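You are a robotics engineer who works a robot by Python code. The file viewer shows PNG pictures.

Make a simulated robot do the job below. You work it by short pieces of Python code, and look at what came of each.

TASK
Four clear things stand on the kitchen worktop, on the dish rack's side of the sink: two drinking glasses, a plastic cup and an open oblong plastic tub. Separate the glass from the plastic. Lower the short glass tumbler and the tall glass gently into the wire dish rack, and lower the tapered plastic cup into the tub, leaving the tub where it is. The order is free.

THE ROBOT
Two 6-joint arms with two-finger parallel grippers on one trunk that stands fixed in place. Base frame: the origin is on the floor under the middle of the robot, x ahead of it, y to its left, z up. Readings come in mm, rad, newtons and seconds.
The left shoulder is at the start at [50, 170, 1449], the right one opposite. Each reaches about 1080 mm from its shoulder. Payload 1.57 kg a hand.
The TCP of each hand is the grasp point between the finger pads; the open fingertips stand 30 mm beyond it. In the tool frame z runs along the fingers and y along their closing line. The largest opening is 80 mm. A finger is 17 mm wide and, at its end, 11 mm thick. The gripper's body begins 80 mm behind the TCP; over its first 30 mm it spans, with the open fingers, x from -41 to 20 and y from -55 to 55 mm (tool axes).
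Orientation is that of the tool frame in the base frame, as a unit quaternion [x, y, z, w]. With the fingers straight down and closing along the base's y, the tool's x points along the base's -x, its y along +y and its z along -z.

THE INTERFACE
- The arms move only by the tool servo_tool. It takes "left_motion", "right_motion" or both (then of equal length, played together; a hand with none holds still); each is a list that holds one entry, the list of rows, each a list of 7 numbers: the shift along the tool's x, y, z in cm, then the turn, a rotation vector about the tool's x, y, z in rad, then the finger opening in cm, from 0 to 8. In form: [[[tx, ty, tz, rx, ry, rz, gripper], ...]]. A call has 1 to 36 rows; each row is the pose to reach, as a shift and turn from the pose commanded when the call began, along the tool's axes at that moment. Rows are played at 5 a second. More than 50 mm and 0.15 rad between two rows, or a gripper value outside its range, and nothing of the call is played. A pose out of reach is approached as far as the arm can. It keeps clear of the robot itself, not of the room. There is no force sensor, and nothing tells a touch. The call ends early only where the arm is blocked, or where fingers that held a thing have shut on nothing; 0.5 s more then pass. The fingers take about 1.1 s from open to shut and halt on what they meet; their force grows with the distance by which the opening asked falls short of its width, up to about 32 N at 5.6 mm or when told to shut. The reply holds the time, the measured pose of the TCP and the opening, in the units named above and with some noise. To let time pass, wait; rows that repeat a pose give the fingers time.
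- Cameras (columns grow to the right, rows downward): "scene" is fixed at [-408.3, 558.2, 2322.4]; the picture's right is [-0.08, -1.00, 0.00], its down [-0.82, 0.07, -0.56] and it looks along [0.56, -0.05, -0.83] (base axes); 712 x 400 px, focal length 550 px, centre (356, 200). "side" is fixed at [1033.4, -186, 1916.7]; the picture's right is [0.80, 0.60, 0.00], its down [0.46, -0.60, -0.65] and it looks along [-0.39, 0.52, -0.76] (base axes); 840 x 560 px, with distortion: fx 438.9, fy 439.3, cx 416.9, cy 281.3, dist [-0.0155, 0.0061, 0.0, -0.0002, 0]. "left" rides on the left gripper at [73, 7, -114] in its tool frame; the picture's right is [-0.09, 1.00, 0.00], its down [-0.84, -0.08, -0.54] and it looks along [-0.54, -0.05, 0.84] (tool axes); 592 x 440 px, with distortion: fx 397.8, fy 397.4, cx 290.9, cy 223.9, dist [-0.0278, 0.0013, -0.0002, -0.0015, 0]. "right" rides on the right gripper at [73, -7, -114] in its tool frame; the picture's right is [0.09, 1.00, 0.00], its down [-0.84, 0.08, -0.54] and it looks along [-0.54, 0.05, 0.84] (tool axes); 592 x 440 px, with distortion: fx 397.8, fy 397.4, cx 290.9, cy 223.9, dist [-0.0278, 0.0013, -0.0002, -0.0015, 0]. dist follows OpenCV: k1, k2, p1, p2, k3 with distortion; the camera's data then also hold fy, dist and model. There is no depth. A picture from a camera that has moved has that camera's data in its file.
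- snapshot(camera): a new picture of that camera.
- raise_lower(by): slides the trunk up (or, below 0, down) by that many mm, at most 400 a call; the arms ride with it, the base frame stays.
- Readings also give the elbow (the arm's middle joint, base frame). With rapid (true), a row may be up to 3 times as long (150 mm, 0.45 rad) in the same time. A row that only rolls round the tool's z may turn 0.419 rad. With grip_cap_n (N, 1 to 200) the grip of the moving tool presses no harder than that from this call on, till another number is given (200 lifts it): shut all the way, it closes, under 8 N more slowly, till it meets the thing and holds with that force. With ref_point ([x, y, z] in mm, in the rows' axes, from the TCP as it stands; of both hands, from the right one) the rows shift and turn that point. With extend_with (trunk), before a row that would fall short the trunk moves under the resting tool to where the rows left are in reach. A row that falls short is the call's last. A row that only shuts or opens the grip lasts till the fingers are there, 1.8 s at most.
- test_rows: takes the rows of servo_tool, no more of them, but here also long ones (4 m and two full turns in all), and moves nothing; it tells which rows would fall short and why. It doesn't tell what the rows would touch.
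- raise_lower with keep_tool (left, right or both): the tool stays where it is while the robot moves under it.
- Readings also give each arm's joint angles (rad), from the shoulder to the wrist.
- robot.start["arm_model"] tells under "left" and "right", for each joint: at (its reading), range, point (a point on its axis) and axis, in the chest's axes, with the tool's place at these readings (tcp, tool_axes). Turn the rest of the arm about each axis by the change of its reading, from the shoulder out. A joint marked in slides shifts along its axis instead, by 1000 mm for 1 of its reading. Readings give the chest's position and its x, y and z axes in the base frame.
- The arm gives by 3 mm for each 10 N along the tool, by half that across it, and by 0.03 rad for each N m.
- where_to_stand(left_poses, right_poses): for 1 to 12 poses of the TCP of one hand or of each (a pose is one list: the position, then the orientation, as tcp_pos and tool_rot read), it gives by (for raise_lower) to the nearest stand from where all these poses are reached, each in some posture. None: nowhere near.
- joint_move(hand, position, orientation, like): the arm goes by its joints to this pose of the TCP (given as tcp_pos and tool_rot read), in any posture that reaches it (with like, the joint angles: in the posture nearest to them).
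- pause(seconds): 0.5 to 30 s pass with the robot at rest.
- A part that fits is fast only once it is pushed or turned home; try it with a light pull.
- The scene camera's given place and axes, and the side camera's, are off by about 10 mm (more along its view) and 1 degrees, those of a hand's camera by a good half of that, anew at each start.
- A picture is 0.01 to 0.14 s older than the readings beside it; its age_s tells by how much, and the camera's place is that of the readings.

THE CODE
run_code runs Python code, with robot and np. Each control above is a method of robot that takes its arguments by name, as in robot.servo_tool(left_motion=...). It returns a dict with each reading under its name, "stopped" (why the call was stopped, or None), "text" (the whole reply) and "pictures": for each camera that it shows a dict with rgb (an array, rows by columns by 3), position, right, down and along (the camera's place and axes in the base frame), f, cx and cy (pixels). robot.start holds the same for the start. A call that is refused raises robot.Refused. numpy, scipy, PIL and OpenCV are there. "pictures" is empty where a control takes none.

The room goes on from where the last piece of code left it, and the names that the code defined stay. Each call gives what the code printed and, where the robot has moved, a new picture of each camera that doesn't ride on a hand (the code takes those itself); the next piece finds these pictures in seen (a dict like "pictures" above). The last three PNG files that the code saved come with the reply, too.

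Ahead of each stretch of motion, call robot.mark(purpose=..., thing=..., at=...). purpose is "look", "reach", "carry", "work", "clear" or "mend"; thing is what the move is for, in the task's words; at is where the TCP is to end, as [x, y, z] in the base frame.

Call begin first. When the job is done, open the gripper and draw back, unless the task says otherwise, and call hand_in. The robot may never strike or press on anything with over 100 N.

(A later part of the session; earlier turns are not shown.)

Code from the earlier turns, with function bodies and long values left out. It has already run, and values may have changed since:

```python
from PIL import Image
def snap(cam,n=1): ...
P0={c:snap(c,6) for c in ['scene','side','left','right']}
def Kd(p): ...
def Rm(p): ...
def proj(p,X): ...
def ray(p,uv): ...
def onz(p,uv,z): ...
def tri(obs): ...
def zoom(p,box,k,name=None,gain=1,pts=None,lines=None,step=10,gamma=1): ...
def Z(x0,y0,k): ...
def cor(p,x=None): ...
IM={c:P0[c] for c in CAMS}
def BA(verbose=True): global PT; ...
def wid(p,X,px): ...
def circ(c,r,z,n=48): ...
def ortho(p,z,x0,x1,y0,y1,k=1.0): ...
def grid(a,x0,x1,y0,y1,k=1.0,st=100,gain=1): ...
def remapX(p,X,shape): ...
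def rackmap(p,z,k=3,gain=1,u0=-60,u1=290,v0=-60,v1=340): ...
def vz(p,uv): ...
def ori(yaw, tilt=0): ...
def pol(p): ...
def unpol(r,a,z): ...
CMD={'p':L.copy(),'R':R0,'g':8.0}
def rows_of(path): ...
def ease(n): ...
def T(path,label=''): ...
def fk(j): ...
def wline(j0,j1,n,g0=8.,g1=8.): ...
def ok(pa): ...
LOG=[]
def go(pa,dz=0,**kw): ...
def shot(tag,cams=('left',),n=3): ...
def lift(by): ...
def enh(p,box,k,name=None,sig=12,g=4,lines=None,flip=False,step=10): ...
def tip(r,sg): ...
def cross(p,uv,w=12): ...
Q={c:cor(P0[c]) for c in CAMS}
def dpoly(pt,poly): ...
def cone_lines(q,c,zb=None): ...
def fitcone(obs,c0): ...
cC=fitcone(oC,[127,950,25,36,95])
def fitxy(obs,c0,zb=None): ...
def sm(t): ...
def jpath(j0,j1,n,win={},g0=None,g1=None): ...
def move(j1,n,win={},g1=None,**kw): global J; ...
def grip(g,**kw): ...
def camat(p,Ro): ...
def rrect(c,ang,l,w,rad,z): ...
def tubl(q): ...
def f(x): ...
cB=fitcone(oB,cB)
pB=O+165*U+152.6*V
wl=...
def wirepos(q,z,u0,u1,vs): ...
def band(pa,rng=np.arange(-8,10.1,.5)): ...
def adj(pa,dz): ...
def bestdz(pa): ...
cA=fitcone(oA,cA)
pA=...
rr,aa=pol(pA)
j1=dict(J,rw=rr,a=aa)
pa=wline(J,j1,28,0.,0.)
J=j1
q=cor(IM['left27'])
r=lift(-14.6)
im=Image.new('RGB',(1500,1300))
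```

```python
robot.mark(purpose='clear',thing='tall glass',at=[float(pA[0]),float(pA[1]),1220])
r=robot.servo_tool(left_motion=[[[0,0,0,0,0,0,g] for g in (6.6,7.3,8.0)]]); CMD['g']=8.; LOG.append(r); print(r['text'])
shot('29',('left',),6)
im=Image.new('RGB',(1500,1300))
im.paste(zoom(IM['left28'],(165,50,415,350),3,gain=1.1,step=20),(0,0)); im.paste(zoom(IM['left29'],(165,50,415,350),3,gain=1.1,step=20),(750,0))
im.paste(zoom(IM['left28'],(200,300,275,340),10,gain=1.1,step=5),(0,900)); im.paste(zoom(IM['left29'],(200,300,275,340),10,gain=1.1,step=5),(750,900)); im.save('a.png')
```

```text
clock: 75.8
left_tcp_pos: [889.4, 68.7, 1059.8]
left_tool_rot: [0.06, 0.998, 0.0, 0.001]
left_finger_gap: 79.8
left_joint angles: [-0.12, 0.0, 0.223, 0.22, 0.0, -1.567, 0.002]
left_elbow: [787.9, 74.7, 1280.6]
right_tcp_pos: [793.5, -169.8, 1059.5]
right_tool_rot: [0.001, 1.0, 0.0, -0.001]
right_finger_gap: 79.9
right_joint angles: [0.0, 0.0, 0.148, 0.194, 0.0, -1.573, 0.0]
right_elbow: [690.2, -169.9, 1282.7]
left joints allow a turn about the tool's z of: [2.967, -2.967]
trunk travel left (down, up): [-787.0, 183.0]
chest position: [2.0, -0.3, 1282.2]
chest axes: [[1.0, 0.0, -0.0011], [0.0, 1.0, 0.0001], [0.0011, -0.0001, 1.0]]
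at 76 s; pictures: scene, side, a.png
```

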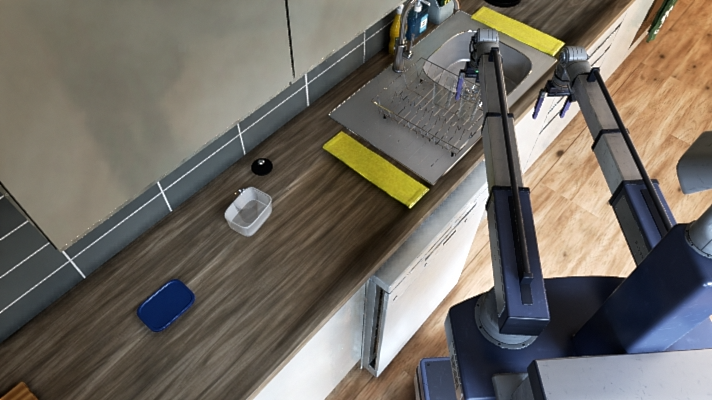

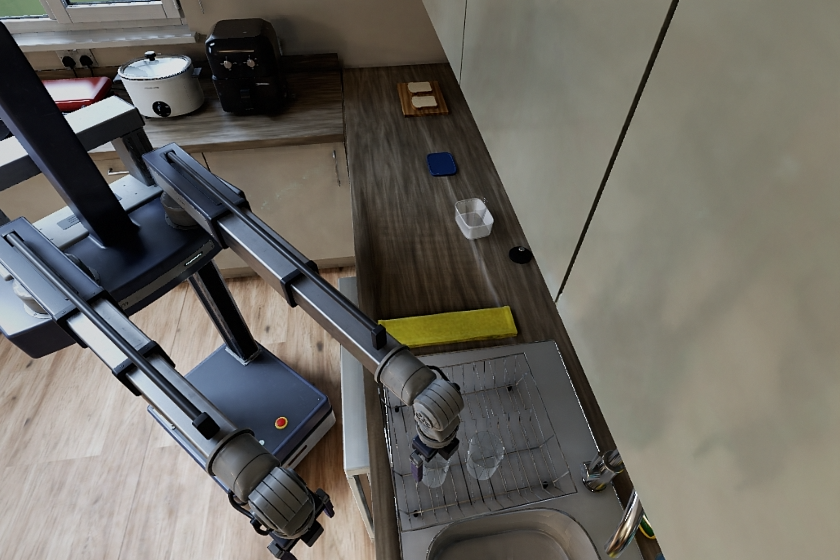

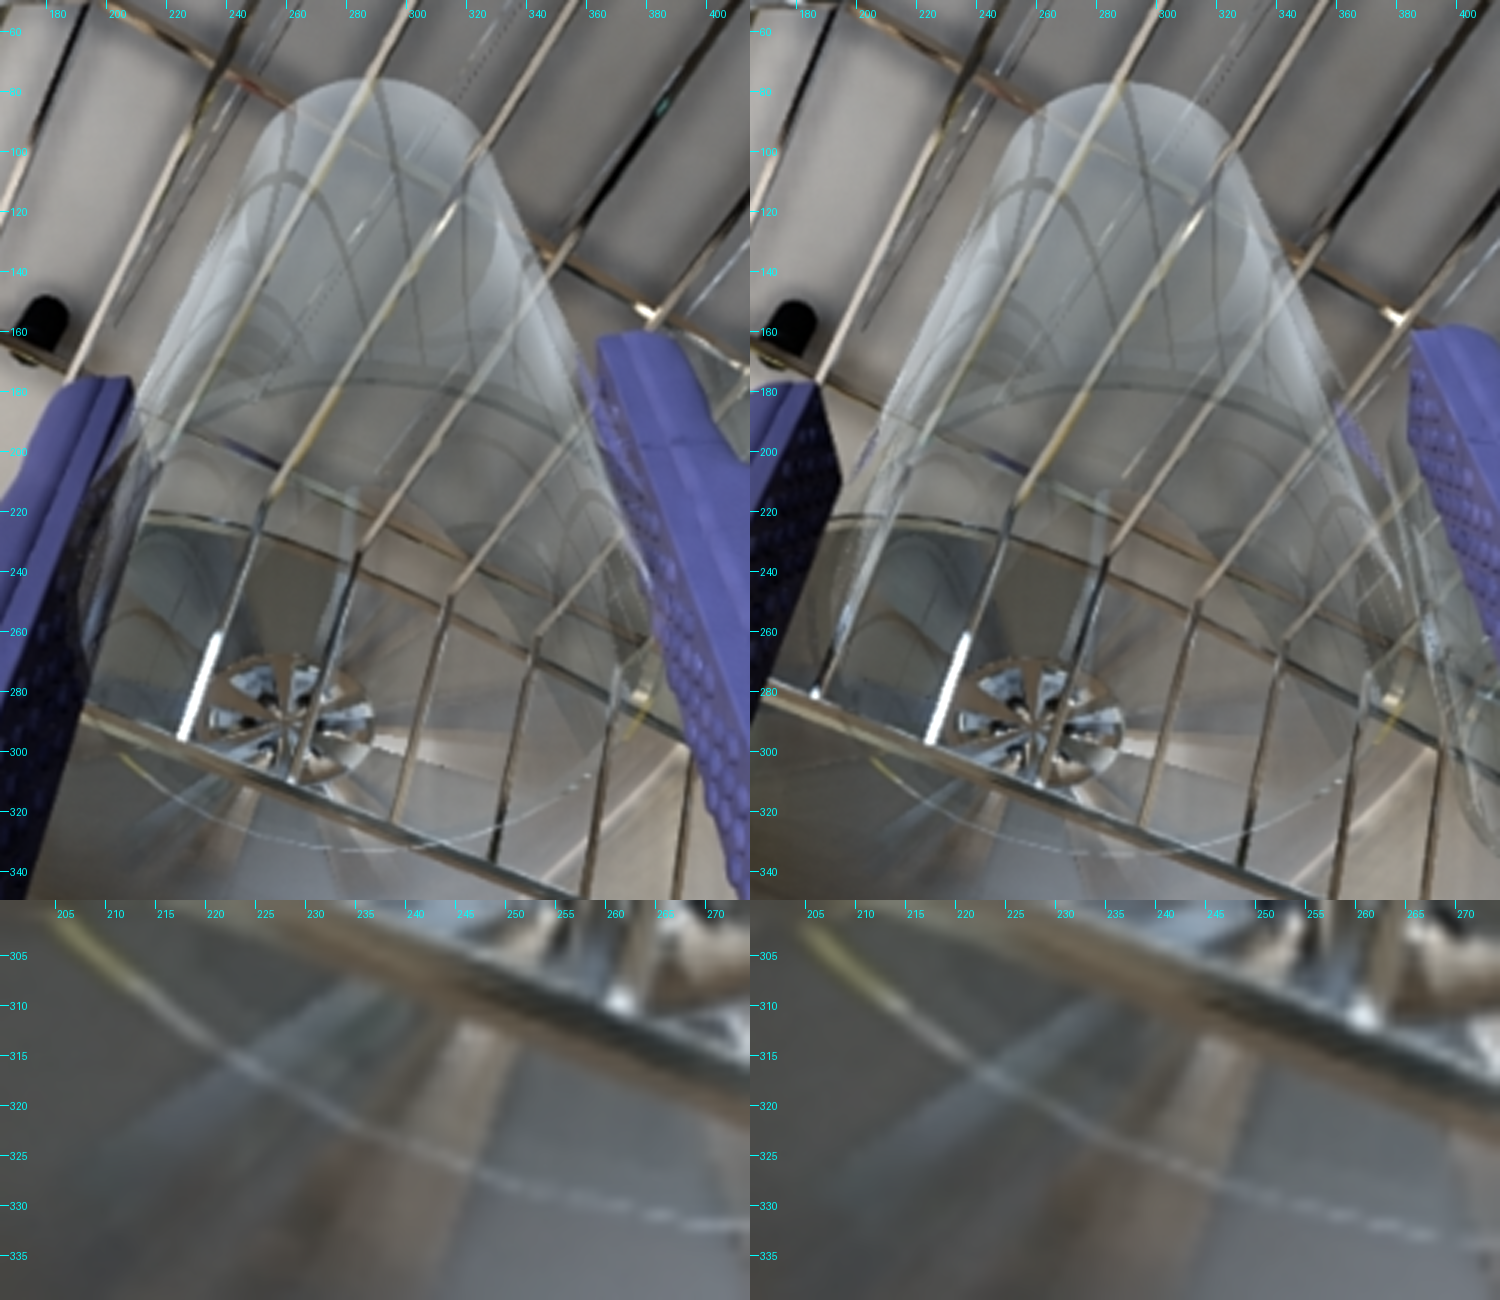

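```python
robot.mark(purpose='clear',thing='tall glass',at=[float(pA[0]),float(pA[1]),1228])
r=lift(167)
shot('30',('left','scene','side'),6)
q=cor(IM['left30'])
zoom(q,(100,0,500,250),3,gain=1.1,step=50,lines=list(cone_lines(q,np.r_[pA,cA[2:]],947))+list(cone_lines(q,np.r_[pB+[2,0],cB[2:]],947))).save('a.png')
d=np.clip(128+2*(IM['scene30']['avg']-P0['scene']['avg']),0,255)
zoom(dict(avg=d),(0,0,712,400),2,'b.png',step=50)
im=Image.new('RGB',(1400,700)); cT=np.r_[527.3,803.3,cC[2:]]
im.paste(zoom(IM['scene30'],(215,175,285,245),10,gain=1.2,lines=cone_lines(Q['scene'],cT,924)[1:2]),(0,0)); im.paste(zoom(IM['side30'],(435,180,505,250),10,gain=1.4),(700,0)); im.save('c.png')
```

```text
{'clock': 78.1, 'left_tcp_pos': [890.2, 66.9, 1229.1], 'left_tool_rot': [0.06, 0.998, 0.0, 0.001], 'left_finger_gap': 79.8, 'left_joint angles': [-0.122, 0.0, 0.223, 0.22, 0.0, -1.567, 0.002], 'right_tcp_pos': [793.7, -170.6, 1229.6], 'chest position': [1.4, 0.3, 1449.4], 'stopped': None} cmd [ 889.601   68.912 1227.9  ]
at 78 s; pictures: scene, side, a.png, b.png, c.png
```

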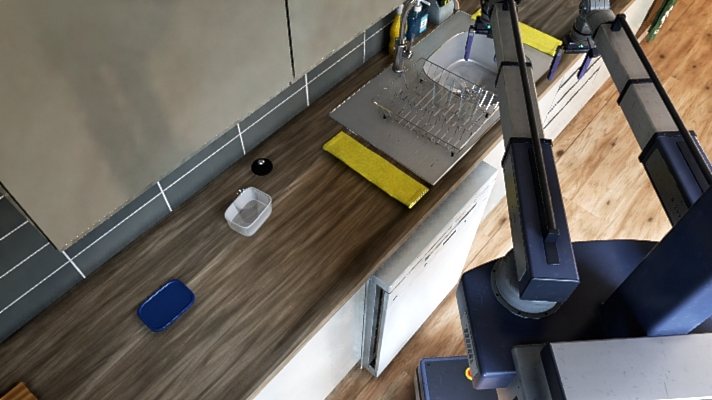

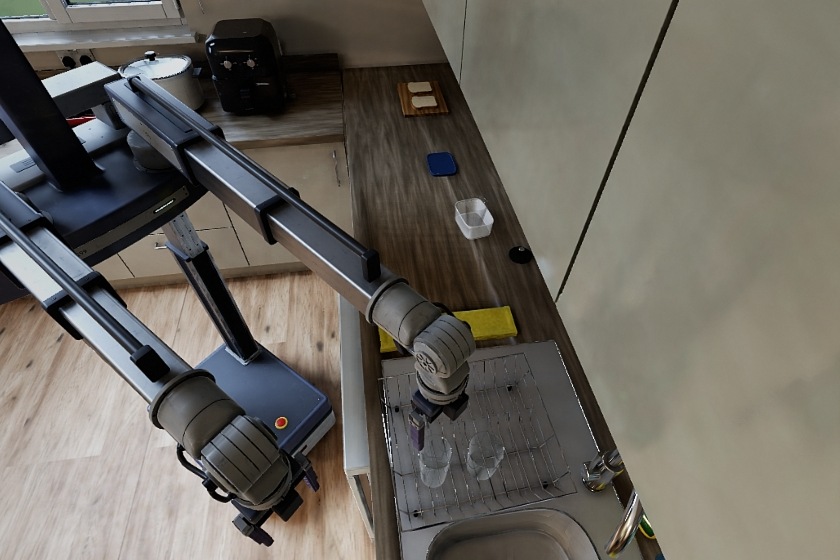

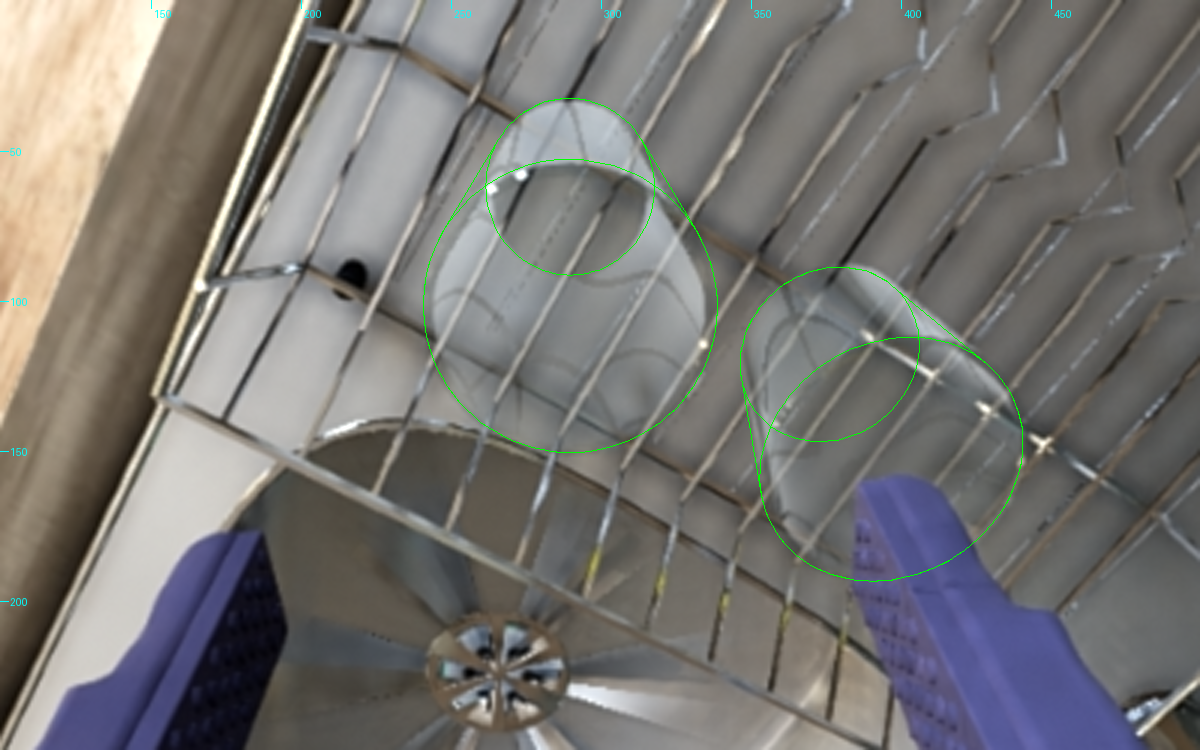

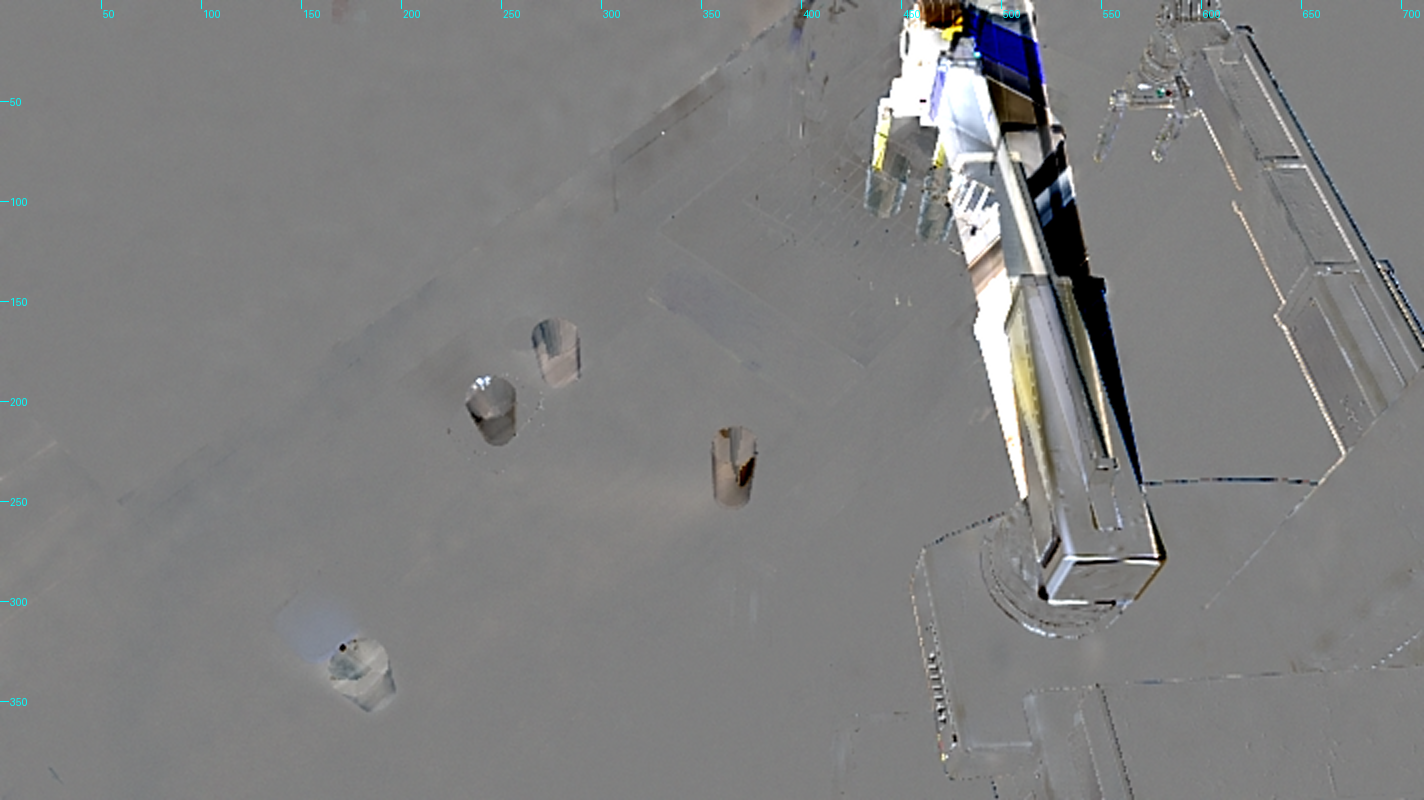

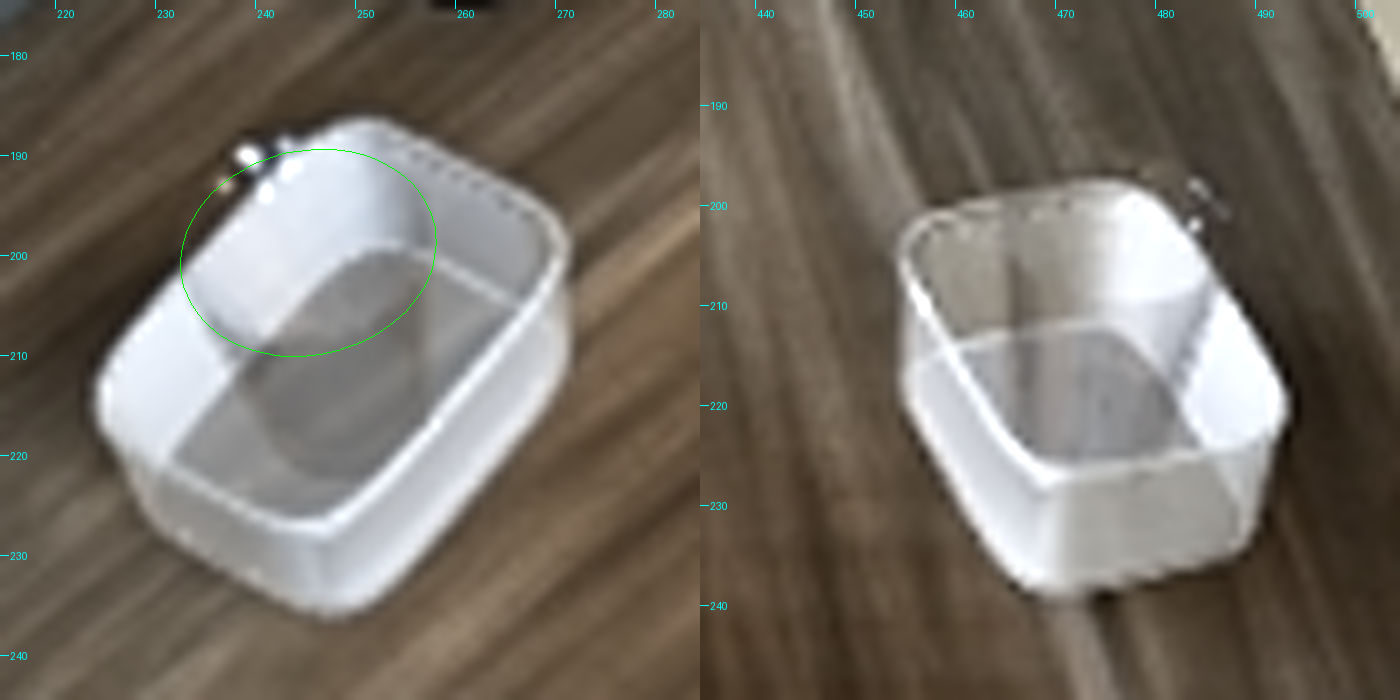

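Request:
hand_in()

```text
Handed in.
```

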